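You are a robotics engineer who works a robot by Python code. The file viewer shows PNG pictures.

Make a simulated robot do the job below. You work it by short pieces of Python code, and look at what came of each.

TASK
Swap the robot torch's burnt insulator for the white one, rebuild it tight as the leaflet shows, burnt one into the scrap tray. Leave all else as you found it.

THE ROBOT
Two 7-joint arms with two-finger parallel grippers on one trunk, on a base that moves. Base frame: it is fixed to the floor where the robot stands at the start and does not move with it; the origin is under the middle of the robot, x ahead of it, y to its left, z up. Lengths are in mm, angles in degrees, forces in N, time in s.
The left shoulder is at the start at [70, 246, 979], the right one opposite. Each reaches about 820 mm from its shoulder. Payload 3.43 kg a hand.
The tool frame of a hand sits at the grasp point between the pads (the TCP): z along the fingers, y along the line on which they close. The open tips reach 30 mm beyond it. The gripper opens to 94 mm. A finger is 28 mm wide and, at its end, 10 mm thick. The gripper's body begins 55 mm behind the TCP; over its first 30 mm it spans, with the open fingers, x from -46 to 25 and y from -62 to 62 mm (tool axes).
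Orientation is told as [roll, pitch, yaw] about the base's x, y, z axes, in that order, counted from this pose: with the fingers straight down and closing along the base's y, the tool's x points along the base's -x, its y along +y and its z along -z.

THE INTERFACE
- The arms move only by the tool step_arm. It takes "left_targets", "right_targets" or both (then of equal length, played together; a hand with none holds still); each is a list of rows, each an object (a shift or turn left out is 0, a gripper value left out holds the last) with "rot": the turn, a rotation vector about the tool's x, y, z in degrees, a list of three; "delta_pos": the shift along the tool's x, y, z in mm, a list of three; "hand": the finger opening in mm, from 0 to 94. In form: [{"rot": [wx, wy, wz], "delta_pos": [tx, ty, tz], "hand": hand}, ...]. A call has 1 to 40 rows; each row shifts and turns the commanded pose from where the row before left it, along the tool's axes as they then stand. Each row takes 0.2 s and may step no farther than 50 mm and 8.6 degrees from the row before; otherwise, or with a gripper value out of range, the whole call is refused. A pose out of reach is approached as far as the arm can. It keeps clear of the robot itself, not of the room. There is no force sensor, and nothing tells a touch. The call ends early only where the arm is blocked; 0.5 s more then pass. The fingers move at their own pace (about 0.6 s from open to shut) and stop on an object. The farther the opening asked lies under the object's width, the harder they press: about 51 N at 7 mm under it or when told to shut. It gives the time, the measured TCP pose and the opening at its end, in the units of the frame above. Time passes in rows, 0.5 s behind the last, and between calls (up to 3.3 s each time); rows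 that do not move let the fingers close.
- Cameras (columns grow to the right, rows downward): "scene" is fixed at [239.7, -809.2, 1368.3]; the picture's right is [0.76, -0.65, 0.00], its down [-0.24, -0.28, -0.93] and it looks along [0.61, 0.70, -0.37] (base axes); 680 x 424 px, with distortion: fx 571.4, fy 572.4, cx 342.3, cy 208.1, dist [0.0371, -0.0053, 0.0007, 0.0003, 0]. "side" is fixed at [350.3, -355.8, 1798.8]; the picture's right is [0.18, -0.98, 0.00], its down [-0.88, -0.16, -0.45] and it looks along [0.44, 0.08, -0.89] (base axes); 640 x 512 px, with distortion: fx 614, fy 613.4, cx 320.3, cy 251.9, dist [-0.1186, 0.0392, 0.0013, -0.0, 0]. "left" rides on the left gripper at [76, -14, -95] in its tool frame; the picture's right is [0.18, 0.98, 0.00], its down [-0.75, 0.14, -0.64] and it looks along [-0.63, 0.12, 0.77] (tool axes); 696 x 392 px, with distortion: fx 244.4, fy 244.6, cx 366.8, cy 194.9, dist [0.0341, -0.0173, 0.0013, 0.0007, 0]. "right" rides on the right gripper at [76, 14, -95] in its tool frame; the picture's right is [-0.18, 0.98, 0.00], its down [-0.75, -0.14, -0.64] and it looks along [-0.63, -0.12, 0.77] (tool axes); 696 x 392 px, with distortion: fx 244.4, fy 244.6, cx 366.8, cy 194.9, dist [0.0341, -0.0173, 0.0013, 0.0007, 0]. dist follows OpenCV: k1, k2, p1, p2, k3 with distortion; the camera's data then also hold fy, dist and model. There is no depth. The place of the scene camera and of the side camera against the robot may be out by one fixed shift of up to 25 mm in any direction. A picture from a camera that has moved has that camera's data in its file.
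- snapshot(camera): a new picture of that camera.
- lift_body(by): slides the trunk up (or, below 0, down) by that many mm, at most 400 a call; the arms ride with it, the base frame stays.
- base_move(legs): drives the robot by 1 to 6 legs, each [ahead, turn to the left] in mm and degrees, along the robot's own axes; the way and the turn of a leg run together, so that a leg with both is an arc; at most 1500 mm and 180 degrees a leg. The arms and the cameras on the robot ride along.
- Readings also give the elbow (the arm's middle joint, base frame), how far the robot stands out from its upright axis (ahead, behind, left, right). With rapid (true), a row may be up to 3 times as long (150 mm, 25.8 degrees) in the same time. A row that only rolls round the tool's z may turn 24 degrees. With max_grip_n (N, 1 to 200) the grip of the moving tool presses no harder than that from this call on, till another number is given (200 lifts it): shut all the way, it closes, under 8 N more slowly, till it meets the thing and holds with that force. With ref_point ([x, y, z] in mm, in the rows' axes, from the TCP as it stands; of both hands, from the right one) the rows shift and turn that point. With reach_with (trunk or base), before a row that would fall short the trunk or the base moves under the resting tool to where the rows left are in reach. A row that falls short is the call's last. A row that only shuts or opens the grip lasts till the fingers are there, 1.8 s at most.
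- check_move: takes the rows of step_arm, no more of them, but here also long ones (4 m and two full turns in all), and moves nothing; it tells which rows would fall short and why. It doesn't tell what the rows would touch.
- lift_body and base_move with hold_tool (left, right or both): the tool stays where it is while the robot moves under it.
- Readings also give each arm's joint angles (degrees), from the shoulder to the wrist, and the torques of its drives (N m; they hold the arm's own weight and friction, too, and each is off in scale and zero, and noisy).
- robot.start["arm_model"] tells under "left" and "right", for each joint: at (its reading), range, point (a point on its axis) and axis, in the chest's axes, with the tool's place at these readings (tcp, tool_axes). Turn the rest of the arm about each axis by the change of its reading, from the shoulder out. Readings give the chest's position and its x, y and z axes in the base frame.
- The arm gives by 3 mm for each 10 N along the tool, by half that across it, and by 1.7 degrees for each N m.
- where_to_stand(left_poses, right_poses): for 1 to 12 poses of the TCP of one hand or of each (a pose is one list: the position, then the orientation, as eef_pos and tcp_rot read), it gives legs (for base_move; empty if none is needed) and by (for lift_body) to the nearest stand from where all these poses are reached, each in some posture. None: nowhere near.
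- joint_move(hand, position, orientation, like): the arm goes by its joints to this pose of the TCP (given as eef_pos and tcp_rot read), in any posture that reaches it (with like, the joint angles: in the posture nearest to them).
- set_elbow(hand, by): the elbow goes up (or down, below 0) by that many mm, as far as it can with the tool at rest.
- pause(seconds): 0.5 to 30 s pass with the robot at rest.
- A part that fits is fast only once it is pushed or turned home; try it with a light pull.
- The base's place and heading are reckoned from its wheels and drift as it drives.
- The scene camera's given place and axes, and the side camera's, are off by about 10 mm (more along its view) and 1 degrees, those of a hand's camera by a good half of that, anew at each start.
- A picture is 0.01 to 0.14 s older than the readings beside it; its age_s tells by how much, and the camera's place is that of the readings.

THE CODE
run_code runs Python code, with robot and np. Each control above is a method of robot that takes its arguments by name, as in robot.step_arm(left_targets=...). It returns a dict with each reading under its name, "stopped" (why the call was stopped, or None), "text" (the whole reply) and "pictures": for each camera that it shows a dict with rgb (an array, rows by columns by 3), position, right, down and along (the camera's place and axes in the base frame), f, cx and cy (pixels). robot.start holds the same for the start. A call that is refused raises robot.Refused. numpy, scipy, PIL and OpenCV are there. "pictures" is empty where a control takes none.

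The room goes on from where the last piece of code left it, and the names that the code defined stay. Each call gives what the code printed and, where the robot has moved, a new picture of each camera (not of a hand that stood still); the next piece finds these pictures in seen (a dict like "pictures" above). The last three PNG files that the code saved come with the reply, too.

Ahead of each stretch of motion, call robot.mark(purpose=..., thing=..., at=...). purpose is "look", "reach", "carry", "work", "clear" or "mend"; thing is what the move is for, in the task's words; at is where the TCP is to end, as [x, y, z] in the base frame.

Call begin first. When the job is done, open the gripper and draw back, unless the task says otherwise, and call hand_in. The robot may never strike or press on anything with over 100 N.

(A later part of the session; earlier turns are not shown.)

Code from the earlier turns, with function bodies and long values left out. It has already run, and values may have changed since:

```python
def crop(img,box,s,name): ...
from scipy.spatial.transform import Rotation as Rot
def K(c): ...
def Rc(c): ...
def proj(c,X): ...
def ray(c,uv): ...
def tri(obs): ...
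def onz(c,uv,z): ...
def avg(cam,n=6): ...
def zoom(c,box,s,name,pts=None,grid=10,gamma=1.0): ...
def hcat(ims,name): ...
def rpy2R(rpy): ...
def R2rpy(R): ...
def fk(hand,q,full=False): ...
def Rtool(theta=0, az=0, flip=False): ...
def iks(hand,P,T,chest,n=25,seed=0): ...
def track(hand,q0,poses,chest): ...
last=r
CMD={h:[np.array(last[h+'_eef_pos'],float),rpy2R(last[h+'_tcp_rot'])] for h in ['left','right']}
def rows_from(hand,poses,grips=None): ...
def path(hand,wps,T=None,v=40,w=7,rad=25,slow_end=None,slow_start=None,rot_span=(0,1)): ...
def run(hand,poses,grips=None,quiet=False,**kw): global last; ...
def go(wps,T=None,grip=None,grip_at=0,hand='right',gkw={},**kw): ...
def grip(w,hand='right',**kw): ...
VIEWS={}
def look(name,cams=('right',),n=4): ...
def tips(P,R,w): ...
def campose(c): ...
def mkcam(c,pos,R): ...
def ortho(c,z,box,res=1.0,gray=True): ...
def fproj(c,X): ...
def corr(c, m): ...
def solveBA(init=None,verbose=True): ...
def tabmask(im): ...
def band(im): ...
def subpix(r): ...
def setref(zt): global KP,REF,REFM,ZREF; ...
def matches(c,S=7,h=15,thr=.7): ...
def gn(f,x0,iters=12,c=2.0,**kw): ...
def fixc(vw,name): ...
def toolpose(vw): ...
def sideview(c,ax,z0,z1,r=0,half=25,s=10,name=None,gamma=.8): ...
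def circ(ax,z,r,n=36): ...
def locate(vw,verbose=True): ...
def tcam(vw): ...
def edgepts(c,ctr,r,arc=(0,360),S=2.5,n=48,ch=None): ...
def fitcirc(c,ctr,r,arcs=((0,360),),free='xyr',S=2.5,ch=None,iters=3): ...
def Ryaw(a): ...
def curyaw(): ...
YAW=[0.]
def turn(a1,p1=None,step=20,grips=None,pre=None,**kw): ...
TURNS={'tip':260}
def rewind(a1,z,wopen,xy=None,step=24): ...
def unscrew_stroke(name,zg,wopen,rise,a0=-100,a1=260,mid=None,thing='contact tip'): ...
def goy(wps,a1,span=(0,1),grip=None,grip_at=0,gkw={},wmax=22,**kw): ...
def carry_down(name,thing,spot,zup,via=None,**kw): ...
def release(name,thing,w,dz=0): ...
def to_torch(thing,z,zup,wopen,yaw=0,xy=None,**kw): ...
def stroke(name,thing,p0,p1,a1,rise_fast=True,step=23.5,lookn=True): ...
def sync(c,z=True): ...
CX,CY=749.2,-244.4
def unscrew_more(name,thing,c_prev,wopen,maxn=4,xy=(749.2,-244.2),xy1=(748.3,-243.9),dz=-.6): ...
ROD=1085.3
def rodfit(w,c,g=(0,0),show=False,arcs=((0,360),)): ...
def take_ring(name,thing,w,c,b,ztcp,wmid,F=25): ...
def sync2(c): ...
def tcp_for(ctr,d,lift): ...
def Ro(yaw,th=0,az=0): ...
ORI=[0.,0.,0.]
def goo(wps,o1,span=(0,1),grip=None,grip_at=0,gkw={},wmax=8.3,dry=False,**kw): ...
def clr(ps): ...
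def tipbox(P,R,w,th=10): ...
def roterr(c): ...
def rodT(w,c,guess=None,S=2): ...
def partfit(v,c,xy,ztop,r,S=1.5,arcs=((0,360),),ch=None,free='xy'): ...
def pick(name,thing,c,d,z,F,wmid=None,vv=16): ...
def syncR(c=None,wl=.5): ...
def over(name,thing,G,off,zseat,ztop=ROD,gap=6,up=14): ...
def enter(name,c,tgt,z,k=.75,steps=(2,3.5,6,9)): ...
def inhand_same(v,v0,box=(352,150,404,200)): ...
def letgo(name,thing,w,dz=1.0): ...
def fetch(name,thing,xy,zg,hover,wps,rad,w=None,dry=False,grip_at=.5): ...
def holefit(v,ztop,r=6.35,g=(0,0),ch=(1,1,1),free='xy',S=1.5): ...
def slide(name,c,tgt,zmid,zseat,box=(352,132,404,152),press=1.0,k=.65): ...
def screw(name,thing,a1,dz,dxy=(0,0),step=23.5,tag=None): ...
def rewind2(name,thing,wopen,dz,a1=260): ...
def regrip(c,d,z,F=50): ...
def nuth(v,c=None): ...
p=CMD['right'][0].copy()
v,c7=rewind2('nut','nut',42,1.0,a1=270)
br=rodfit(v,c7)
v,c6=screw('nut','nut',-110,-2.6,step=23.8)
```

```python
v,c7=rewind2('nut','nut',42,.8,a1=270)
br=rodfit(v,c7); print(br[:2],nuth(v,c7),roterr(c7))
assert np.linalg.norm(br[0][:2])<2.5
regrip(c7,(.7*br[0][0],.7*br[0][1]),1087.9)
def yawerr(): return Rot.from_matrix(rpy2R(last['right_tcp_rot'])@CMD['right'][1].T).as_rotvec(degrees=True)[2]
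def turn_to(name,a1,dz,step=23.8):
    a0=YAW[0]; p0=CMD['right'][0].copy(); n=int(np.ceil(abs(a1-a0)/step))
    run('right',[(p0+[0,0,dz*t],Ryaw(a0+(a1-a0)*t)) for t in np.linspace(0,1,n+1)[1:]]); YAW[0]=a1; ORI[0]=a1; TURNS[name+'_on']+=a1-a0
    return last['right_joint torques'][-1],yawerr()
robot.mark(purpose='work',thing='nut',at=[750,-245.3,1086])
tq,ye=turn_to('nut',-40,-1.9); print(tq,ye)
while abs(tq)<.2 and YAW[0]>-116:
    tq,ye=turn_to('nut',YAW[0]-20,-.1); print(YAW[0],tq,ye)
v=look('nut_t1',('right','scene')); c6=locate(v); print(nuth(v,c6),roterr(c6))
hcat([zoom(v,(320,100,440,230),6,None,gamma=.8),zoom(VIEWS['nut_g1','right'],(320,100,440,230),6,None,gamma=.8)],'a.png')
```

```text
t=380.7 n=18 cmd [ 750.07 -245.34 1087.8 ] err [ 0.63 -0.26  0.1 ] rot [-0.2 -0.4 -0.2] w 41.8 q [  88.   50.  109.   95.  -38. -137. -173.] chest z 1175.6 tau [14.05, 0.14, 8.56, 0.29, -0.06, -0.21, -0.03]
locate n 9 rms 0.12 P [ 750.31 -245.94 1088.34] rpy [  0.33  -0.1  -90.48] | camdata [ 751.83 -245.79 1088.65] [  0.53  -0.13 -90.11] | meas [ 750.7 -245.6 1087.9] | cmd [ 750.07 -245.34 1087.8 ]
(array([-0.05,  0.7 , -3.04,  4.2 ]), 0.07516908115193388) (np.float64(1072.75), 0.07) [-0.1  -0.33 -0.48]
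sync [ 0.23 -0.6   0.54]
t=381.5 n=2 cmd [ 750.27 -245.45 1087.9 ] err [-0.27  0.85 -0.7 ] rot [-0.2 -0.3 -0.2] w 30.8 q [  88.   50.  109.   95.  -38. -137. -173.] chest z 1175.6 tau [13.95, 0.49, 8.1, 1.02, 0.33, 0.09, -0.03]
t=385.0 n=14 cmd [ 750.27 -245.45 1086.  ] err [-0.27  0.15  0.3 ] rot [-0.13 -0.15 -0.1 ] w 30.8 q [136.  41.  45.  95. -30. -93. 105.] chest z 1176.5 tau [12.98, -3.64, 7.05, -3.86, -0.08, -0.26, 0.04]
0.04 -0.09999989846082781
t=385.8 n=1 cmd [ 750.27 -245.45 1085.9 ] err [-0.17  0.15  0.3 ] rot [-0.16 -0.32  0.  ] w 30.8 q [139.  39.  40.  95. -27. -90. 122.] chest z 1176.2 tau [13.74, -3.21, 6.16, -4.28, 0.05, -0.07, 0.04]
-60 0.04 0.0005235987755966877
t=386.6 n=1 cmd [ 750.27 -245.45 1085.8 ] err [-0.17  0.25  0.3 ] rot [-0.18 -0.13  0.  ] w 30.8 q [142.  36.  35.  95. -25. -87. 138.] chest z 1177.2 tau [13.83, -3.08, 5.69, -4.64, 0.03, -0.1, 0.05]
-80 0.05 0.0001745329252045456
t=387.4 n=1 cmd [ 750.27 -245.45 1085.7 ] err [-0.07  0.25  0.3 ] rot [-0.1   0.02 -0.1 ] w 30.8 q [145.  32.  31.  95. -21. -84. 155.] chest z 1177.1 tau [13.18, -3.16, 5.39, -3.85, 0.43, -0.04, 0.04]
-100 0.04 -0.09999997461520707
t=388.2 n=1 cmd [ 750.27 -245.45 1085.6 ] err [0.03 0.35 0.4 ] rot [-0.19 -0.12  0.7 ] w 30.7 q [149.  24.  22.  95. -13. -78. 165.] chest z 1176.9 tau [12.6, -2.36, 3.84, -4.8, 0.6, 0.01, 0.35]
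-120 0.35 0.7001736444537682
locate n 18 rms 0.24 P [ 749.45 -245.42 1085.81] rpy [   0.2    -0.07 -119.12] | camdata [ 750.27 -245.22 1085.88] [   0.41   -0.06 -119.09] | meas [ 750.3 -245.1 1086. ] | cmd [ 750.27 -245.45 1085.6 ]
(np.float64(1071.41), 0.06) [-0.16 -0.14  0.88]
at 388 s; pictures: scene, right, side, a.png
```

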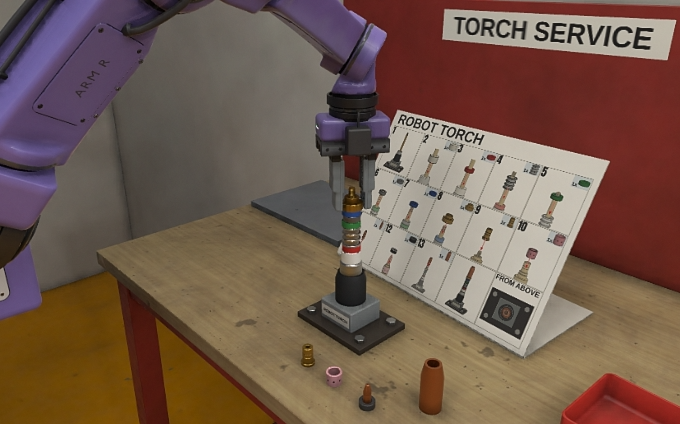

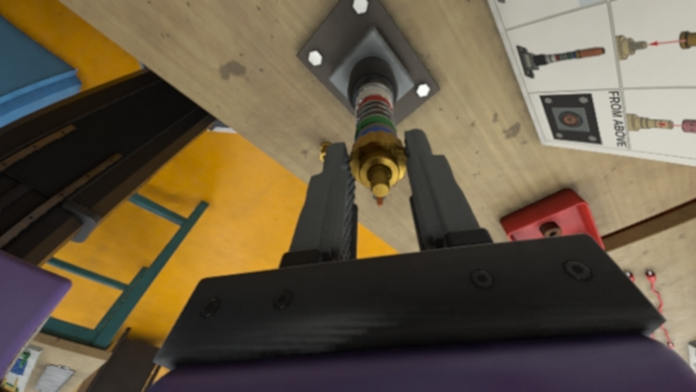

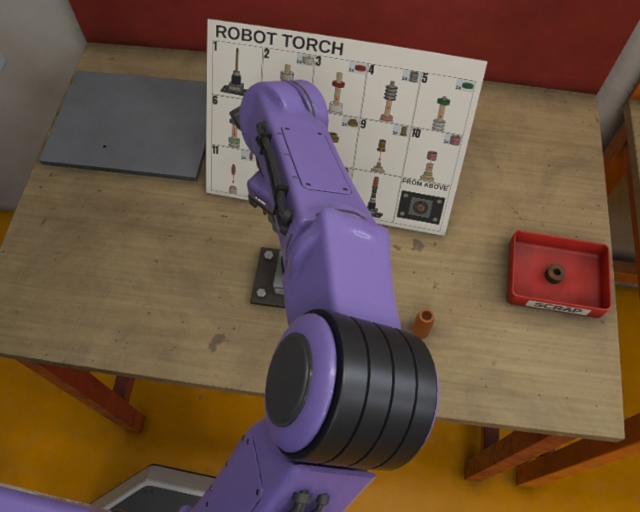

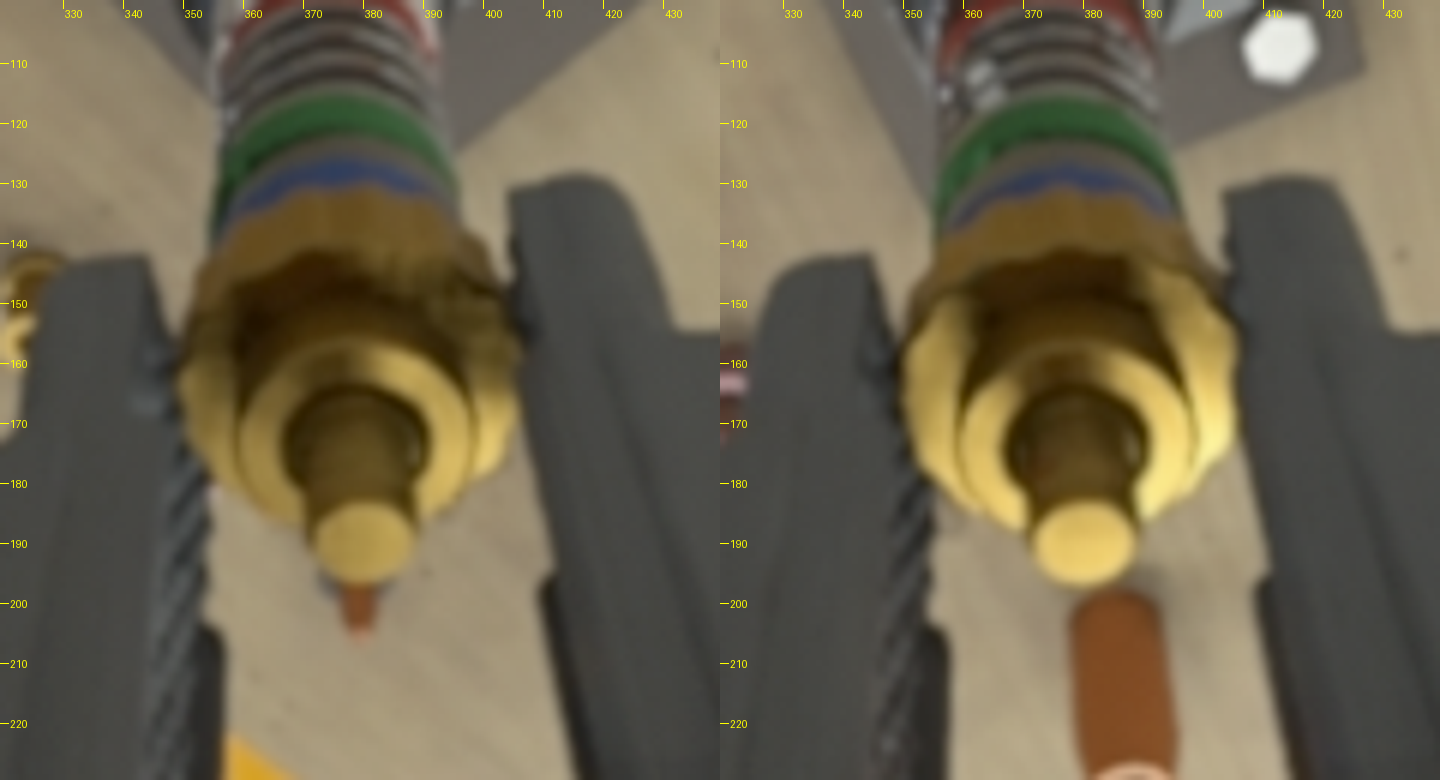

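```python
for k in range(2):
    tq,ye=turn_to('nut',YAW[0]-5,0); print(YAW[0],tq,ye)
    if tq>.8: break
v=look('nut_t2',('right','scene')); c6=locate(v); print(nuth(v,c6),roterr(c6))
hcat([zoom(v,(320,100,440,230),6,None,gamma=.8),zoom(VIEWS['nut_t1','right'],(320,100,440,230),6,None,gamma=.8)],'a.png')
```

```text
t=389.0 n=1 cmd [ 750.27 -245.45 1085.6 ] err [0.53 0.95 0.9 ] rot [-0.2  -0.11  0.1 ] w 30.4 q [150.  20.  18.  95.  -8. -75. 166.] chest z 1177.7 tau [12.8, -2.04, 2.89, -4.44, 0.4, -0.33, 0.21]
-125 0.21 0.10017440600132832
t=389.7 n=1 cmd [ 750.27 -245.45 1085.6 ] err [0.33 0.45 0.8 ] rot [ 0.   0.  -0.1] w 29.8 q [152.  16.  14.  95.  -4. -73. 167.] chest z 1177.2 tau [13.19, -1.58, 2.29, -5.47, 0.08, -0.2, 0.05]
-130 0.05 -0.09999999999999387
locate n 27 rms 0.13 P [ 749.64 -244.74 1085.31] rpy [   0.24   -0.04 -129.92] | camdata [ 750.91 -245.93 1086.05] [   0.33   -0.17 -130.06] | meas [ 750.6 -245.  1086.4] | cmd [ 750.27 -245.45 1085.6 ]
(np.float64(1071.68), 0.16) [-0.19 -0.16  0.08]
at 390 s; pictures: scene, right, side, a.png
```

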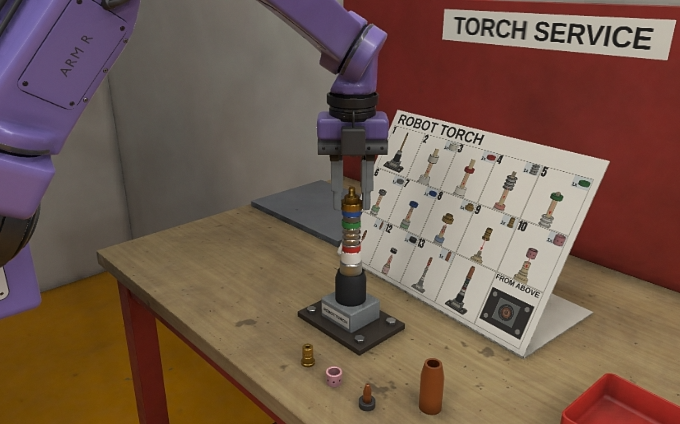

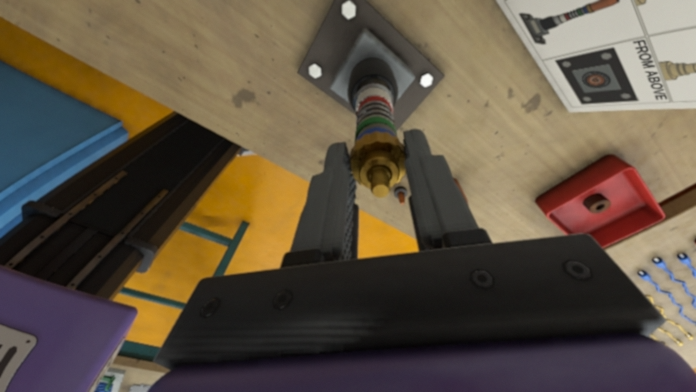

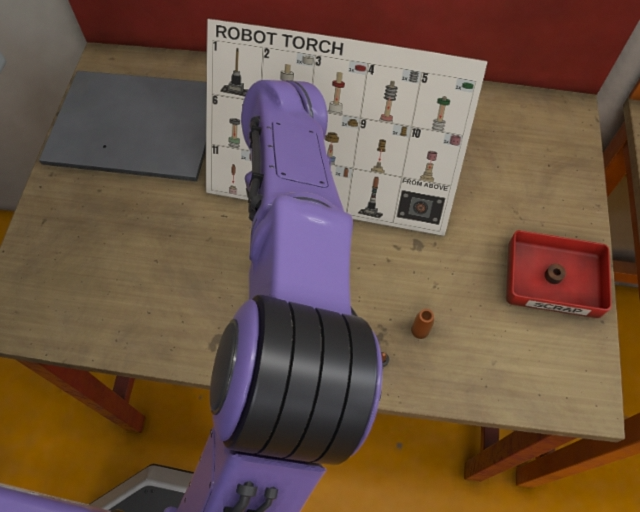

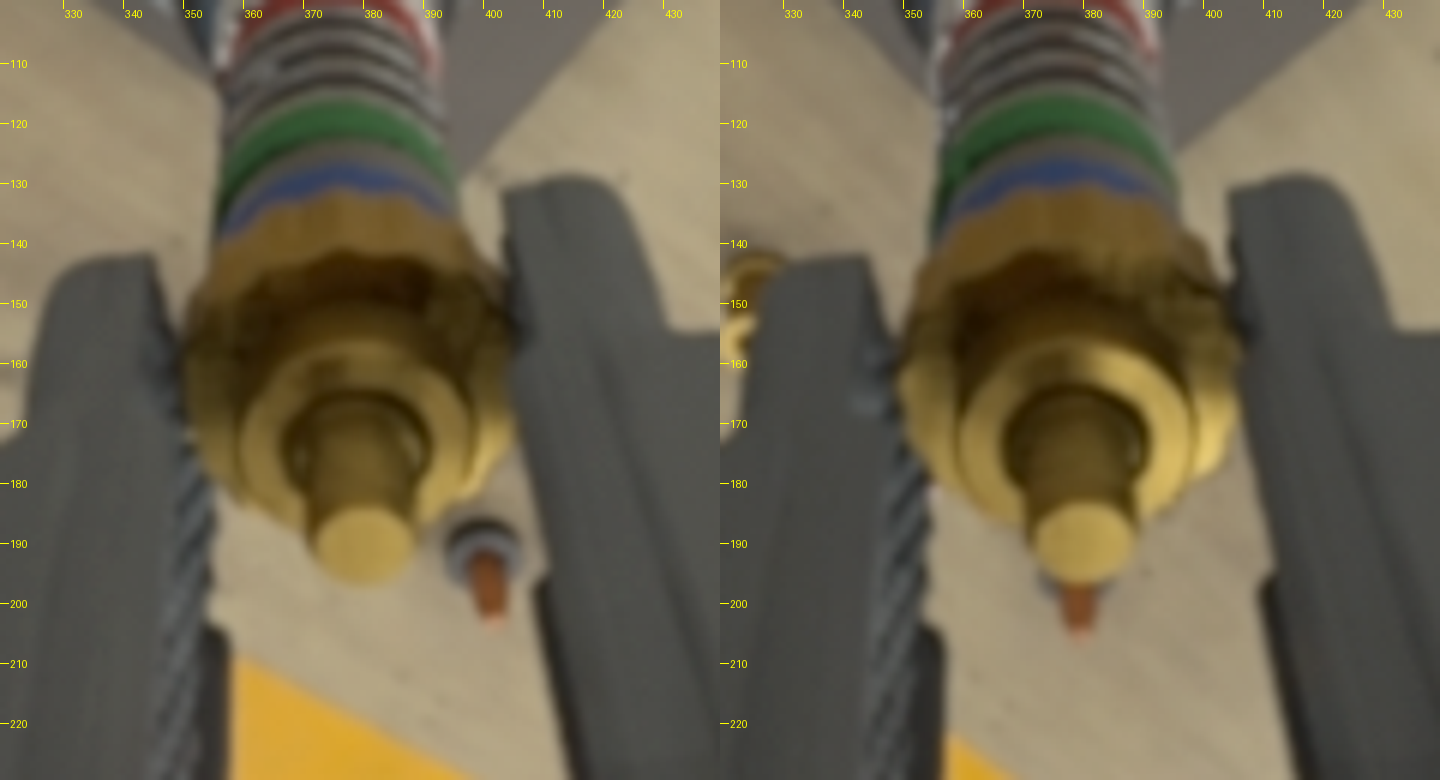

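```python
v,c7=rewind2('nut','nut',42,.3,a1=0)
VIEWS['nut_rw0','right']=v
br=rodfit(v,c7); print(br[:2],nuth(v,c7),roterr(c7))
assert np.linalg.norm(br[0][:2])<2.5
regrip(c7,(.7*br[0][0],.7*br[0][1]),1086.2)
va=look('nut_t3')
for k in range(3):
    tq,ye=turn_to('nut',YAW[0]-5,0); print(YAW[0],tq,ye,last['right_grip_width'])
    if tq>1.0: break
v=look('nut_t4',('right','scene')); c6=locate(v); print(nuth(v,c6),roterr(c6))
hcat([zoom(va,(320,100,440,230),6,None,gamma=.8),zoom(v,(320,100,440,230),6,None,gamma=.8)],'a.png')
```

```text
t=392.2 n=8 cmd [ 750.27 -245.45 1085.9 ] err [0.53 0.45 0.2 ] rot [-0.3 -0.1  0.1] w 41.7 q [139.  39.  41.  95. -28. -90.  62.] chest z 1176.3 tau [13.1, -2.32, 6.92, -4.34, -0.06, -0.23, -0.04]
locate n 33 rms 0.14 P [ 750.31 -244.13 1084.98] rpy [-0.04  0.02 -0.11] | camdata [ 749.55 -244.5  1084.49] [-0.02 -0.06  0.18] | meas [ 750.8 -245.  1086.1] | cmd [ 750.27 -245.45 1085.9 ]
(array([-1.16, -0.09,  0.32,  4.2 ]), 0.19103167220185036) (np.float64(1072.23), 0.27) [-0.04  0.02 -0.11]
sync [ 0.04  1.32 -0.92]
t=392.8 n=2 cmd [ 749.5  -244.19 1086.2 ] err [ 2.2  -0.81 -0.1 ] rot [-0.3  0.  -0.2] w 29.0 q [139.  39.  40.  95. -28. -90.  62.] chest z 1177.8 tau [15.16, -3.75, 7.93, -3.62, 0.49, -0.14, -0.15]
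t=394.3 n=1 cmd [ 749.5  -244.19 1086.2 ] err [ 1.7  -0.81  0.  ] rot [-0.29  0.12  1.1 ] w 28.8 q [140.  38.  39.  95. -27. -90.  65.] chest z 1176.8 tau [16.53, -2.6, 9.0, -5.07, 0.4, 0.73, 0.49]
-5 0.49 1.1002590070282523 28.8
t=395.0 n=1 cmd [ 749.5  -244.19 1086.2 ] err [ 0.7  -0.01 -0.5 ] rot [-0.46  0.28  1.6 ] w 29.6 q [141.  37.  38.  95. -26. -89.  69.] chest z 1176.9 tau [16.82, -3.11, 8.17, -5.76, 0.78, 0.7, 0.96]
-10 0.96 1.6008608858029816 29.6
t=395.8 n=1 cmd [ 749.5  -244.19 1086.2 ] err [ 0.9  -0.11 -0.2 ] rot [-0.27  0.17  1.4 ] w 30.1 q [142.  36.  36.  95. -25. -88.  73.] chest z 1176.9 tau [16.55, -2.08, 7.92, -5.58, 0.68, 0.53, 0.78]
-15 0.78 1.400258245448576 30.1
locate n 31 rms 0.17 P [ 749.43 -244.5  1085.94] rpy [ -0.03   0.27 -13.59] | camdata [ 748.85 -245.92 1085.78] [ -0.07   0.1  -13.66] | meas [ 750.4 -244.3 1086. ] | cmd [ 749.5  -244.19 1086.2 ]
(np.float64(1072.15), 0.25) [0.04 0.27 1.41]
at 396 s; pictures: scene, right, side, a.png
```

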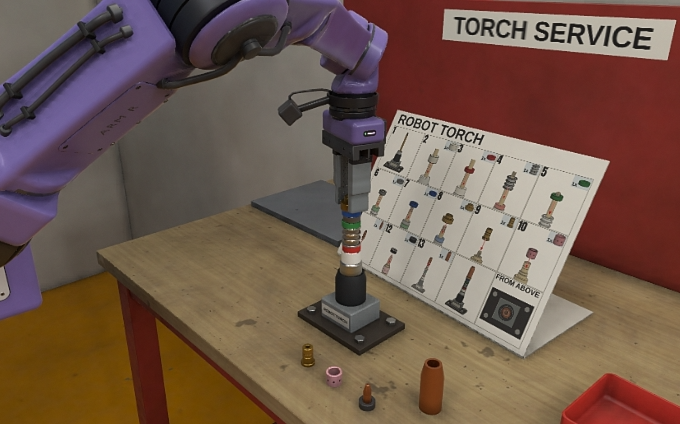

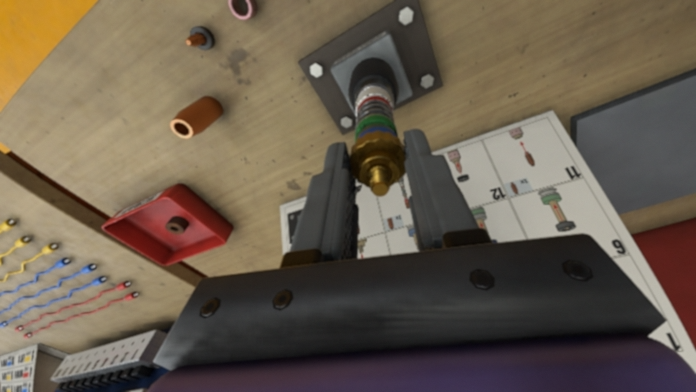

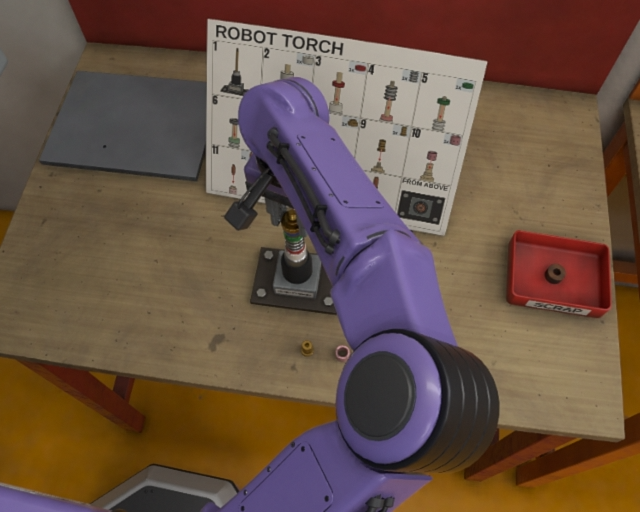

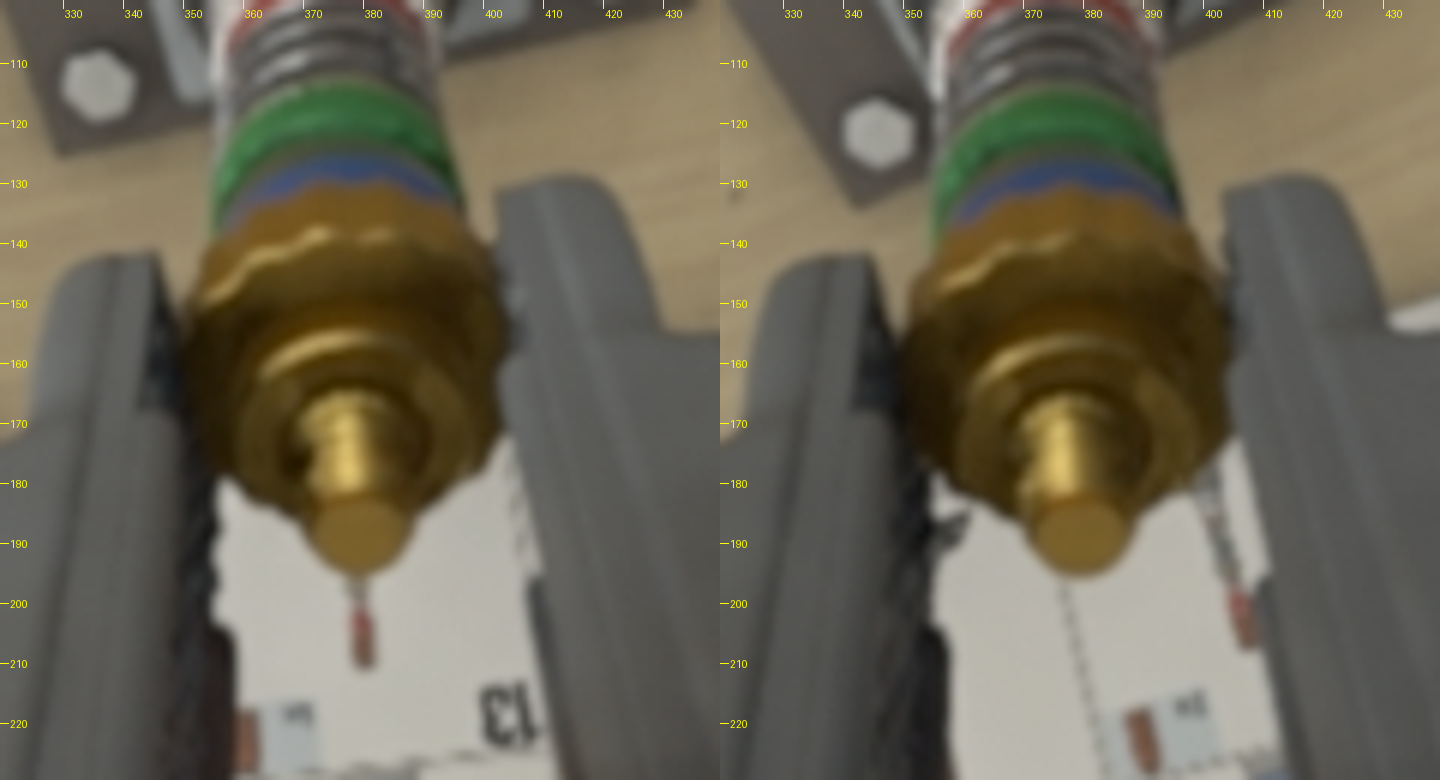

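```python
v,c6=letgo('nut','nut',42,dz=0)
P0=CMD['right'][0]; vr=v
v,c1=fetch('hol','tip holder',(636.5,-282.2),898.3,25,[(P0[0],P0[1],1104),(690,-248,1108),(636.5,-282.2,1060)],[12,20,60],w=27)
YAW[0]=0; ORI[:]=[0,0,0]
zz=(c1['P'][2]+last['right_eef_pos'][2]-.4)/2
b=holefit(v,888.4-zz,r=3.45,ch=(1,1,0),free='xyr'); print(b[:2]); t=tcam(v)
hcat([zoom(VIEWS['hol_rel','right'],(330,110,430,220),7,None,gamma=.7),zoom(v,(330,90,430,200),7,None,pts=np.r_[b[2],fproj(t,circ(b[0][:2],b[0][2],7.5))],gamma=.7)],'a.png')
```

```text
t=397.3 n=2 cmd [ 749.5  -244.19 1086.2 ] err [-0.8   0.29  1.9 ] rot [-0.29  0.08  0.  ] w 42.1 q [142.  36.  36.  95. -25. -88.  74.] chest z 1177.0 tau [12.93, -3.04, 6.02, -4.16, -0.05, -0.06, -0.04]
locate n 29 rms 0.15 P [ 748.93 -243.49 1086.96] rpy [  0.05   0.13 -15.01] | camdata [ 749.76 -243.76 1086.83] [  0.08   0.03 -15.01] | meas [ 748.7 -243.9 1088.1] | cmd [ 749.5  -244.19 1086.2 ]
sync [-0.58  0.71  0.76]
syncR [-0.11  0.09 -0.01]
clr [33. 28. 31. 58. 64. 66. 71. 71. 71. 71.]
t=400.2 n=10 cmd [ 636.5 -282.2  923.3] err [ 2.  -0.1  0. ] rot [-0.1 -0.2 -0.1] w 27.3 q [137.  57.  25. 123. -62. -69.  69.] chest z 1177.4 tau [10.27, -4.16, 6.48, -1.07, 0.01, -0.15, -0.01]
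locate n 13 rms 0.29 P [ 637.03 -281.77  922.33] rpy [ 0.14 -0.05 -0.07] | camdata [ 636.19 -281.74  923.43] [ 0.16 -0.12 -0.08] | meas [ 638.5 -282.3  923.3] | cmd [ 636.5 -282.2  923.3]
(array([ -0.89,  -0.07, -34.21,   3.25]), 0.06430875469920272)
at 400 s; pictures: scene, right, side, a.png
```

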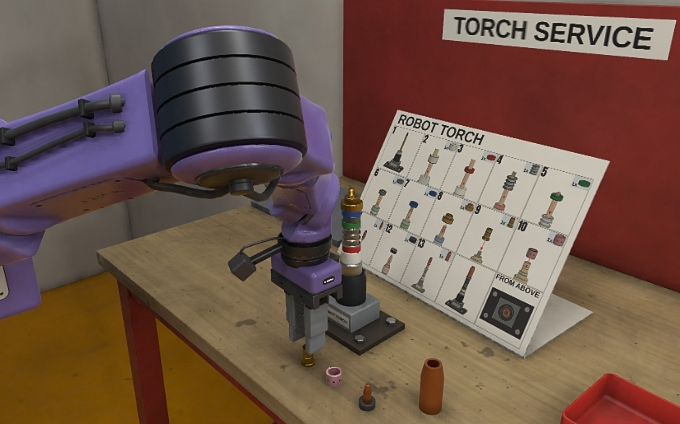

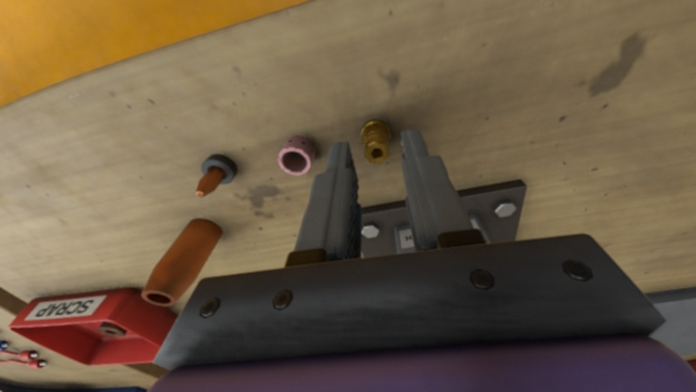

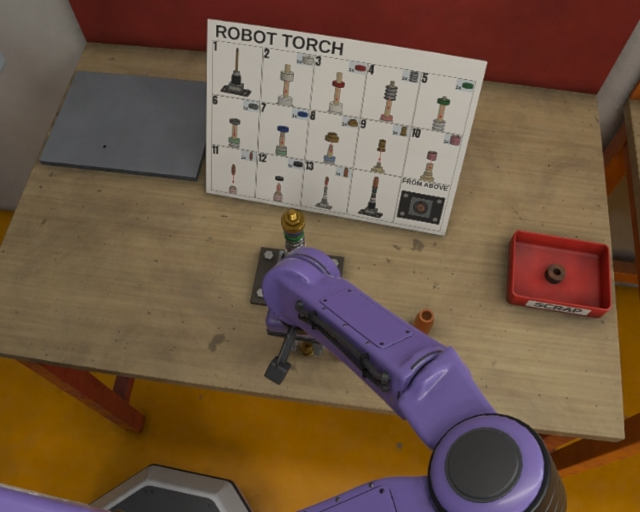

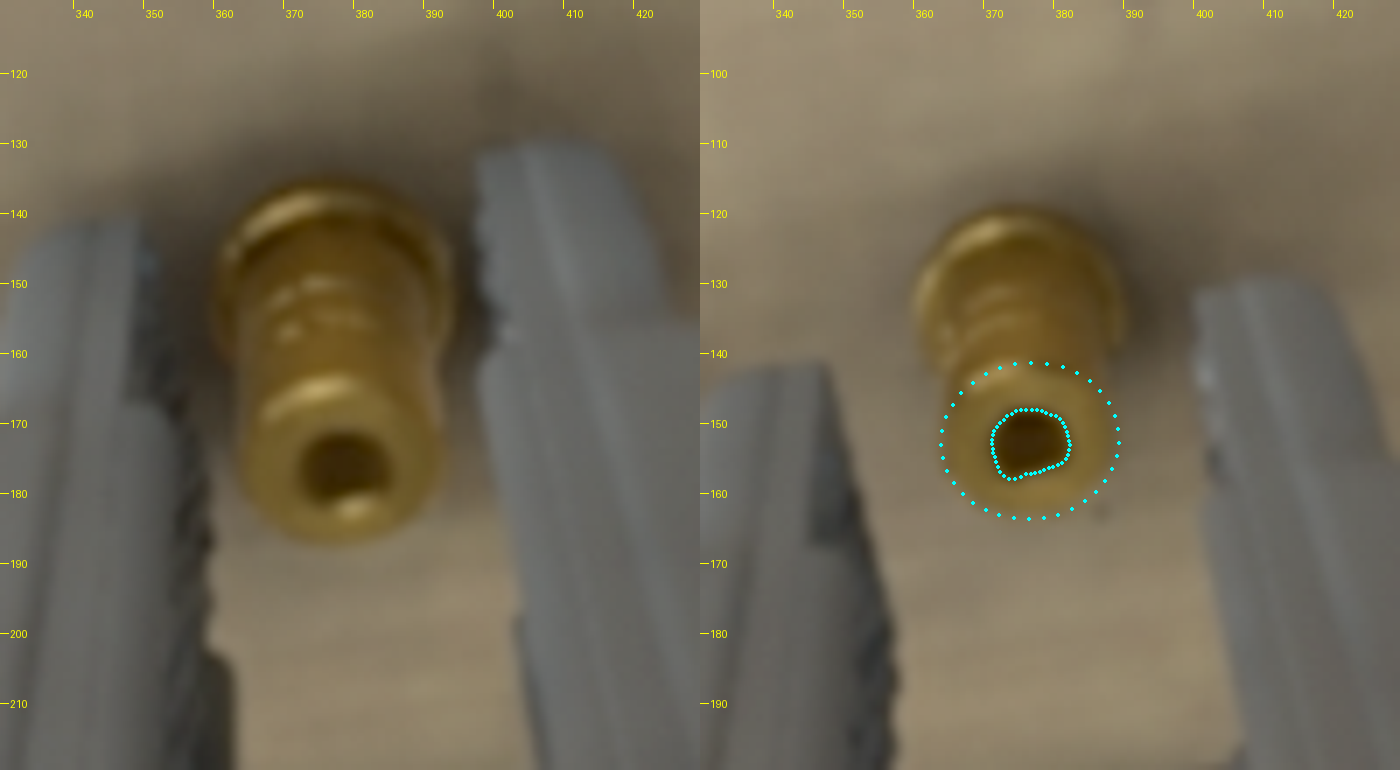

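```python
c1['P'][2]=zz
v,c2=pick('hol','tip holder',c1,(-.6,0),898.3,50)
b=holefit(v,888.4-898.4,r=3.3,ch=(1,1,0)); print(b[:2]); t=tcam(v)
for n in ['hol_open','hol_g1','hol_s0','hol_g360','hol_s1','hol_g720','hol_s2','hol_g1080','hol_s3']:
    w=VIEWS[n,'right']; c=locate(w,False); bb=holefit(w,-10,r=3.3,ch=(1,1,0)); print(n,np.round(c['P'],2),np.round(R2rpy(c['R']),1),'cmd',w['cmd'][0],'w',w['w'],bb[0][:2],round(bb[1],2))
hcat([zoom(v,(330,110,430,220),6,None,pts=np.r_[b[2],fproj(t,circ(b[0][:2],b[0][2],7.5))],gamma=.7)]+[zoom(VIEWS[n,'right'],(330,110,430,220),6,None,gamma=.7) for n in ('hol_g1','hol_g1080')],'a.png')
```

```text
sync [ 0.53  0.43 -0.69]
t=401.8 n=5 cmd [ 636.43 -281.77  898.3 ] err [ 1.47 -0.93  0.2 ] rot [-0.1 -0.1 -0.1] w 13.5 q [132.  57.  26. 122. -66. -66.  69.] chest z 1177.2 tau [10.14, -4.79, 6.61, -0.99, 0.05, -0.14, -0.03]
locate n 9 rms 0.21 P [ 636.61 -283.32  896.99] rpy [ 0.15 -0.03 -0.05] | camdata [ 636.35 -283.08  896.87] [ 0.2  -0.09 -0.01] | meas [ 637.9 -282.7  898.5] | cmd [ 636.43 -281.77  898.3 ]
(array([  0.17,   0.8 , -10.  ,   3.3 ]), 0.2367181595899428)
hol_open [ 751.06 -244.35 1112.94] [   0.6   -0.3 -100.1] cmd [ 749.1 -243.5 1112.5] w 26.6 [-1.36  0.23] 0.12
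hol_g1 [ 749.53 -244.66 1112.41] [   0.5   -0.2 -100.1] cmd [ 747.8 -243.6 1112.5] w 13.8 [0.34 0.07] 0.14
hol_s0 [ 749.19 -245.27 1114.27] [   0.3    0.1 -100.5] cmd [ 747.8 -243.  1117.5] w 13.7 [0.35 0.27] 0.14
hol_g360 [ 749.43 -245.87 1114.09] [   0.2   -0.2 -100.1] cmd [ 748.4  -243.5  1113.97] w 13.8 [0.4  0.96] 0.13
hol_s1 [ 749.55 -245.4  1115.65] [   0.2   -0.2 -100.3] cmd [ 747.8  -243.   1119.47] w 13.8 [0.4  1.13] 0.14
hol_g720 [ 749.6  -245.64 1115.3 ] [   0.4   -0.4 -100.3] cmd [ 748.4  -243.5  1115.35] w 13.8 [0.45 0.85] 0.16
hol_s2 [ 749.76 -245.61 1117.  ] [   0.2   -0.3 -100.7] cmd [ 747.8  -243.   1120.85] w 13.8 [0.4  1.08] 0.13
hol_g1080 [ 749.47 -246.34 1117.21] [   0.4   -0.3 -100.3] cmd [ 748.4 -243.5 1116.7] w 13.7 [0.64 1.89] 0.12
hol_s3 [ 750.35 -247.01 1123.41] [   0.    -0.2 -100.4] cmd [ 747.8 -243.  1122.2] w 13.7 [0.6  1.98] 0.15
at 402 s; pictures: scene, right, side, a.png
```

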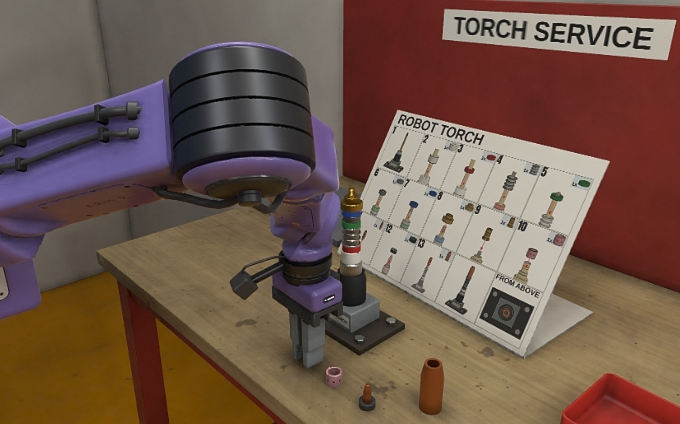

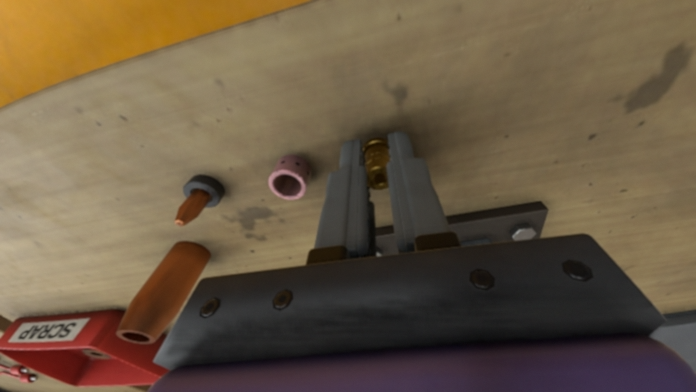

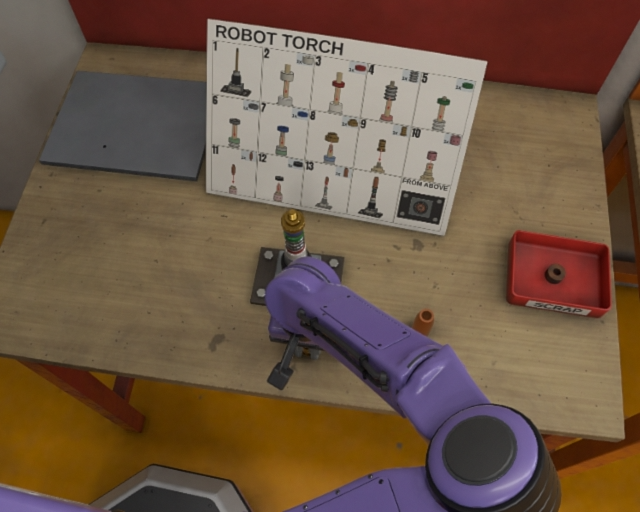

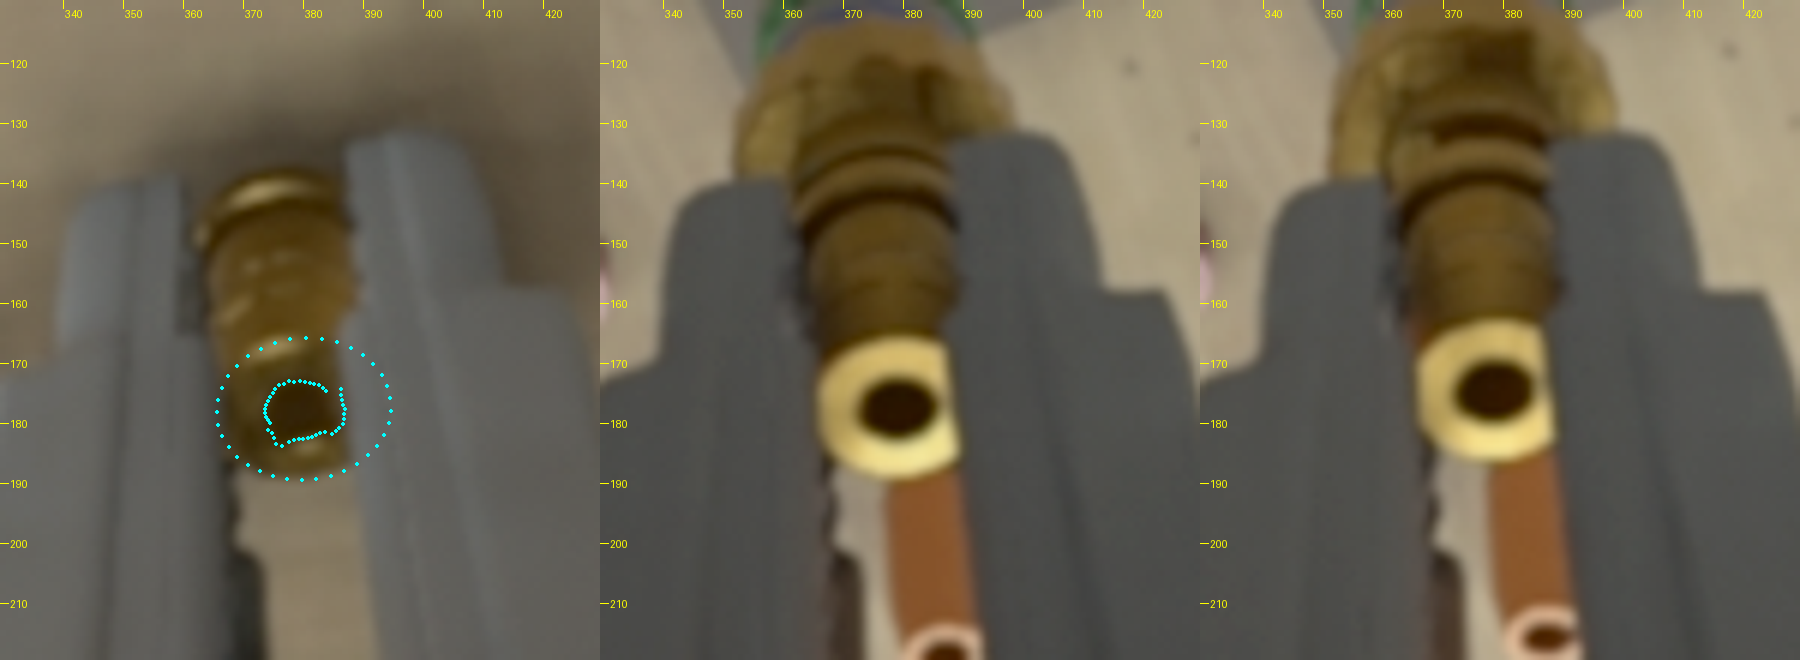

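```python
c2['P'][2]=897.5; sync(c2); syncR(c2)
P0=CMD['right'][0]; G=37.7; z=ROD+6+G; tg=(749.6,-245.2)
wps=[(P0[0],P0[1],z+8),(tg[0],tg[1],z+14),(tg[0],tg[1],z)]
kw=dict(span=(.06,.95),rad=[62,14],v=45,slow_start=(12,10),slow_end=(8,8))
ps=goo(wps,(260,0,0),dry=True,wmax=8.4,**kw); print(len(ps),clr(ps)); assert clr(ps).min()>19
robot.mark(purpose='carry',thing='tip holder',at=[tg[0],tg[1],1118.])
goo(wps,(260,0,0),wmax=8.4,**kw)
v=look('hol_over2',('right','scene','side')); c3=locate(v); t=tcam(v)
b=holefit(v,-9.5,r=3.3,ch=(1,1,0)); print(b[:2],roterr(c3))
pts=np.r_[fproj(c3,circ((750,-245.4),1071.3,10.5)),fproj(c3,circ((750,-245.4),ROD,4.2)),b[2],fproj(t,circ(b[0][:2],-G+4,9.5))]
hcat([zoom(v,(330,90,430,200),8,None,pts=pts,gamma=.8),zoom(v,(330,90,430,200),8,None,gamma=.7)],'a.png')
```

```text
sync [ 0.18 -1.54 -0.8 ]
syncR [ 0.03 -0.06 -0.07]
35 [70. 71. 74. 73. 74. 76. 65. 56. 48. 43. 42. 46. 53. 63. 65. 62. 64. 70. 78. 85. 85. 84. 83. 81. 78. 75. 62. 51. 41. 33. 29. 30. 35. 38. 36.]
t=409.4 n=35 cmd [ 749.6 -245.2 1129. ] err [-0.4 -0.6  1.7] rot [-0.06  0.21 -0.4 ] w 13.5 q [ 111.   49.   85.   91.  -31. -126. -172.] chest z 1177.1 tau [13.91, -1.88, 8.62, -1.56, -0.06, -0.15, 0.03]
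locate n 14 rms 0.1 P [ 749.52 -246.34 1131.47] rpy [  -0.13   -0.07 -100.37] | camdata [ 751.18 -246.96 1131.1 ] [   0.08   -0.09 -100.27] | meas [ 749.2 -245.8 1130.7] | cmd [ 749.6 -245.2 1129. ]
(array([ 0.17, -0.22, -9.5 ,  3.3 ]), 0.1244360745456734) [-0.05  0.14 -0.37]
at 409 s; pictures: scene, right, side, a.png
```

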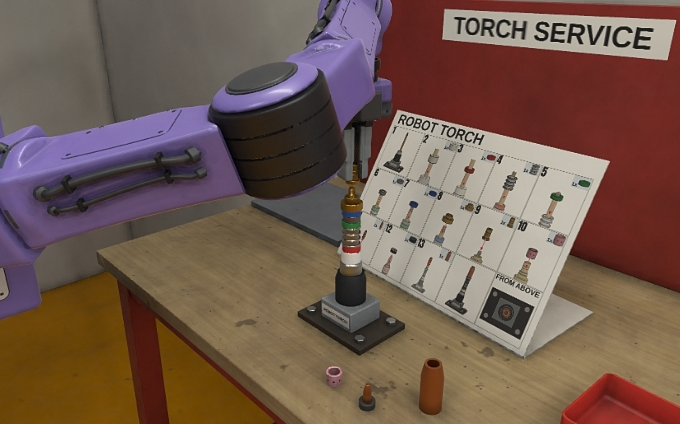

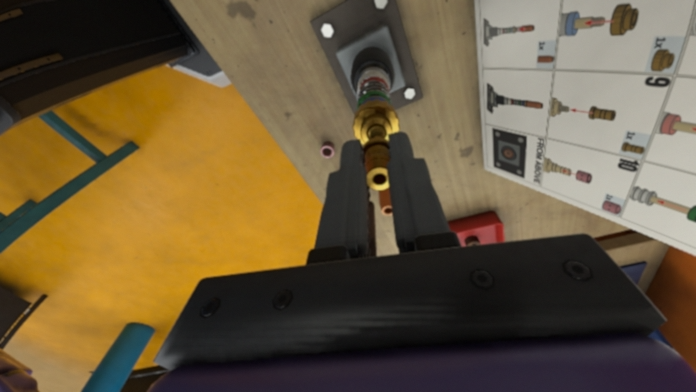

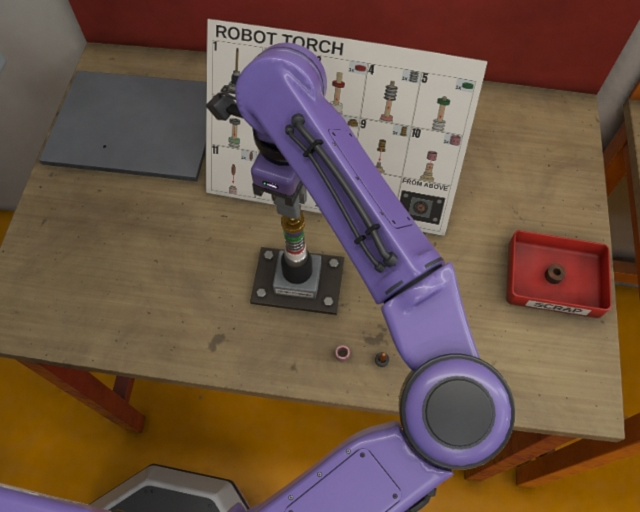

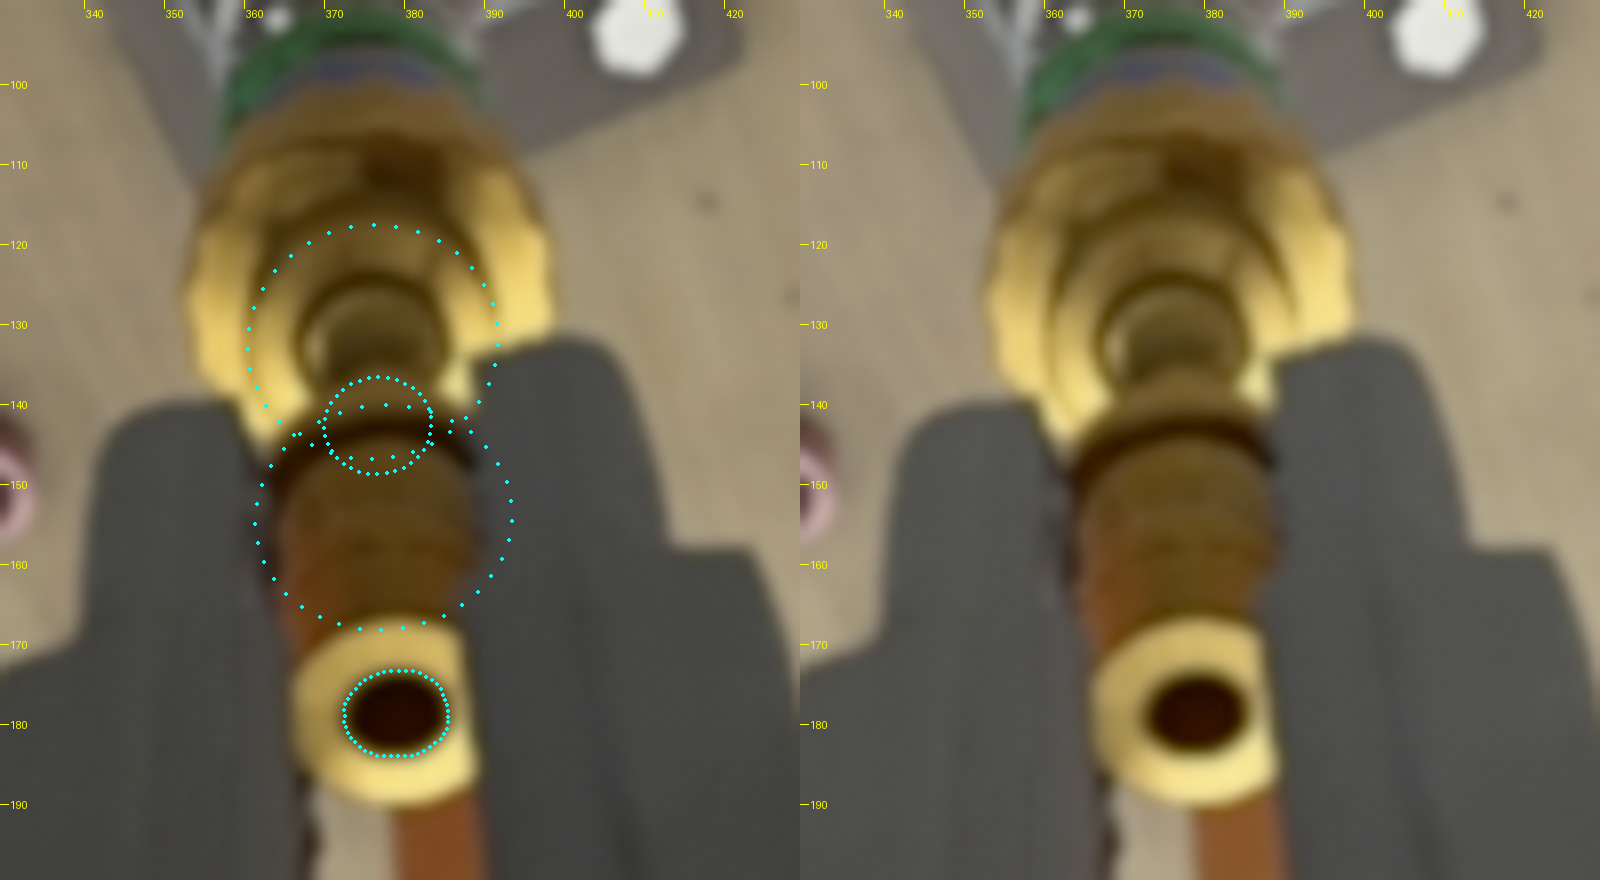

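```python
look('hol_over2',('scene',),n=10)
sc=fixc(VIEWS['hol_over2','scene'],'scene'); s0=fixc(VIEWS['hol_down','scene'],'scene')
ims=[sideview(sc,np.array([CX,CY]),1060,1130,r=0,half=20,s=14)]
print([k for k in VIEWS if k[1]=='scene'])
ims.append(sideview(fixc(VIEWS['dif_down','scene'],'scene'),np.array([CX,CY]),1060,1130,r=0,half=20,s=14))
ims.append(sideview(s0,np.array([CX,CY]),1060,1130,r=0,half=20,s=14))
hcat(ims,'a.png')
```

```text
[('v2', 'scene'), ('v3', 'scene'), ('v5', 'scene'), ('v6', 'scene'), ('v7', 'scene'), ('blk_open', 'scene'), ('blk_grip', 'scene'), ('blk_up8', 'scene'), ('blk_down', 'scene'), ('tip_open', 'scene'), ('tip_grip', 'scene'), ('tip_up1', 'scene'), ('tip_t90', 'scene'), ('tip_t230', 'scene'), ('tip_rw1', 'scene'), ('tip_t3a', 'scene'), ('tip_t4a', 'scene'), ('tip_over', 'scene'), ('tip_in1', 'scene'), ('tip_in2', 'scene'), ('tip_rel', 'scene'), ('dif_open', 'scene'), ('dif_up', 'scene'), ('dif_down', 'scene'), ('hol_open', 'scene'), ('hol_down', 'scene'), ('nut_open', 'scene'), ('nut_g1', 'scene'), ('nut_g360', 'scene'), ('nut_g720', 'scene'), ('nut_g1080', 'scene'), ('nut_down', 'scene'), ('blu_open', 'scene'), ('blu_grip', 'scene'), ('blu_down', 'scene'), ('gry_open', 'scene'), ('gry_grip', 'scene'), ('gry_down', 'scene'), ('grn_open', 'scene'), ('grn_grip', 'scene'), ('grn_down', 'scene'), ('spr_open', 'scene'), ('spr_grip', 'scene'), ('spr_down', 'scene'), ('red_pre', 'scene'), ('red_open', 'scene'), ('red_grip', 'scene'), ('red_up', 'scene'), ('red_over', 'scene'), ('red_down', 'scene'), ('bur_open', 'scene'), ('bur_grip', 'scene'), ('bur_up', 'scene'), ('bur_over', 'scene'), ('whi_pre', 'scene'), ('whi_over', 'scene'), ('whi_on', 'scene'), ('whi_seat', 'scene'), ('red_pre2', 'scene'), ('red_grip2', 'scene'), ('red_over2', 'scene'),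 ('red_on2', 'scene'), ('red_seat2', 'scene'), ('red_rel2', 'scene'), ('spr_pre2', 'scene'), ('spr_grip2', 'scene'), ('spr_over2', 'scene'), ('spr_in2', 'scene'), ('spr_seat2', 'scene'), ('spr_rel2', 'scene'), ('grn_pre2', 'scene'), ('grn_grip2', 'scene'), ('grn_over2', 'scene'), ('grn_in2', 'scene'), ('grn_seat2', 'scene'), ('grn_rel2', 'scene'), ('gry_pre2', 'scene'), ('gry_grip2', 'scene'), ('gry_over2', 'scene'), ('gry_in2', 'scene'), ('gry_seat2', 'scene'), ('gry_rel2', 'scene'), ('blu_pre2', 'scene'), ('blu_grip2', 'scene'), ('blu_over2', 'scene'), ('blu_in2', 'scene'), ('blu_seat2', 'scene'), ('blu_rel2', 'scene'), ('nut_pre2', 'scene'), ('nut_grip2', 'scene'), ('nut_over2', 'scene'), ('nut_in2', 'scene'), ('nut_touch', 'scene'), ('nut_on0', 'scene'), ('nut_on1', 'scene'), ('nut_on2', 'scene'), ('nut_t1', 'scene'), ('nut_t2', 'scene'), ('nut_t4', 'scene'), ('nut_rel2', 'scene'), ('hol_pre2', 'scene'), ('hol_grip2', 'scene'), ('hol_over2', 'scene')]
at 409 s; pictures: a.png
```

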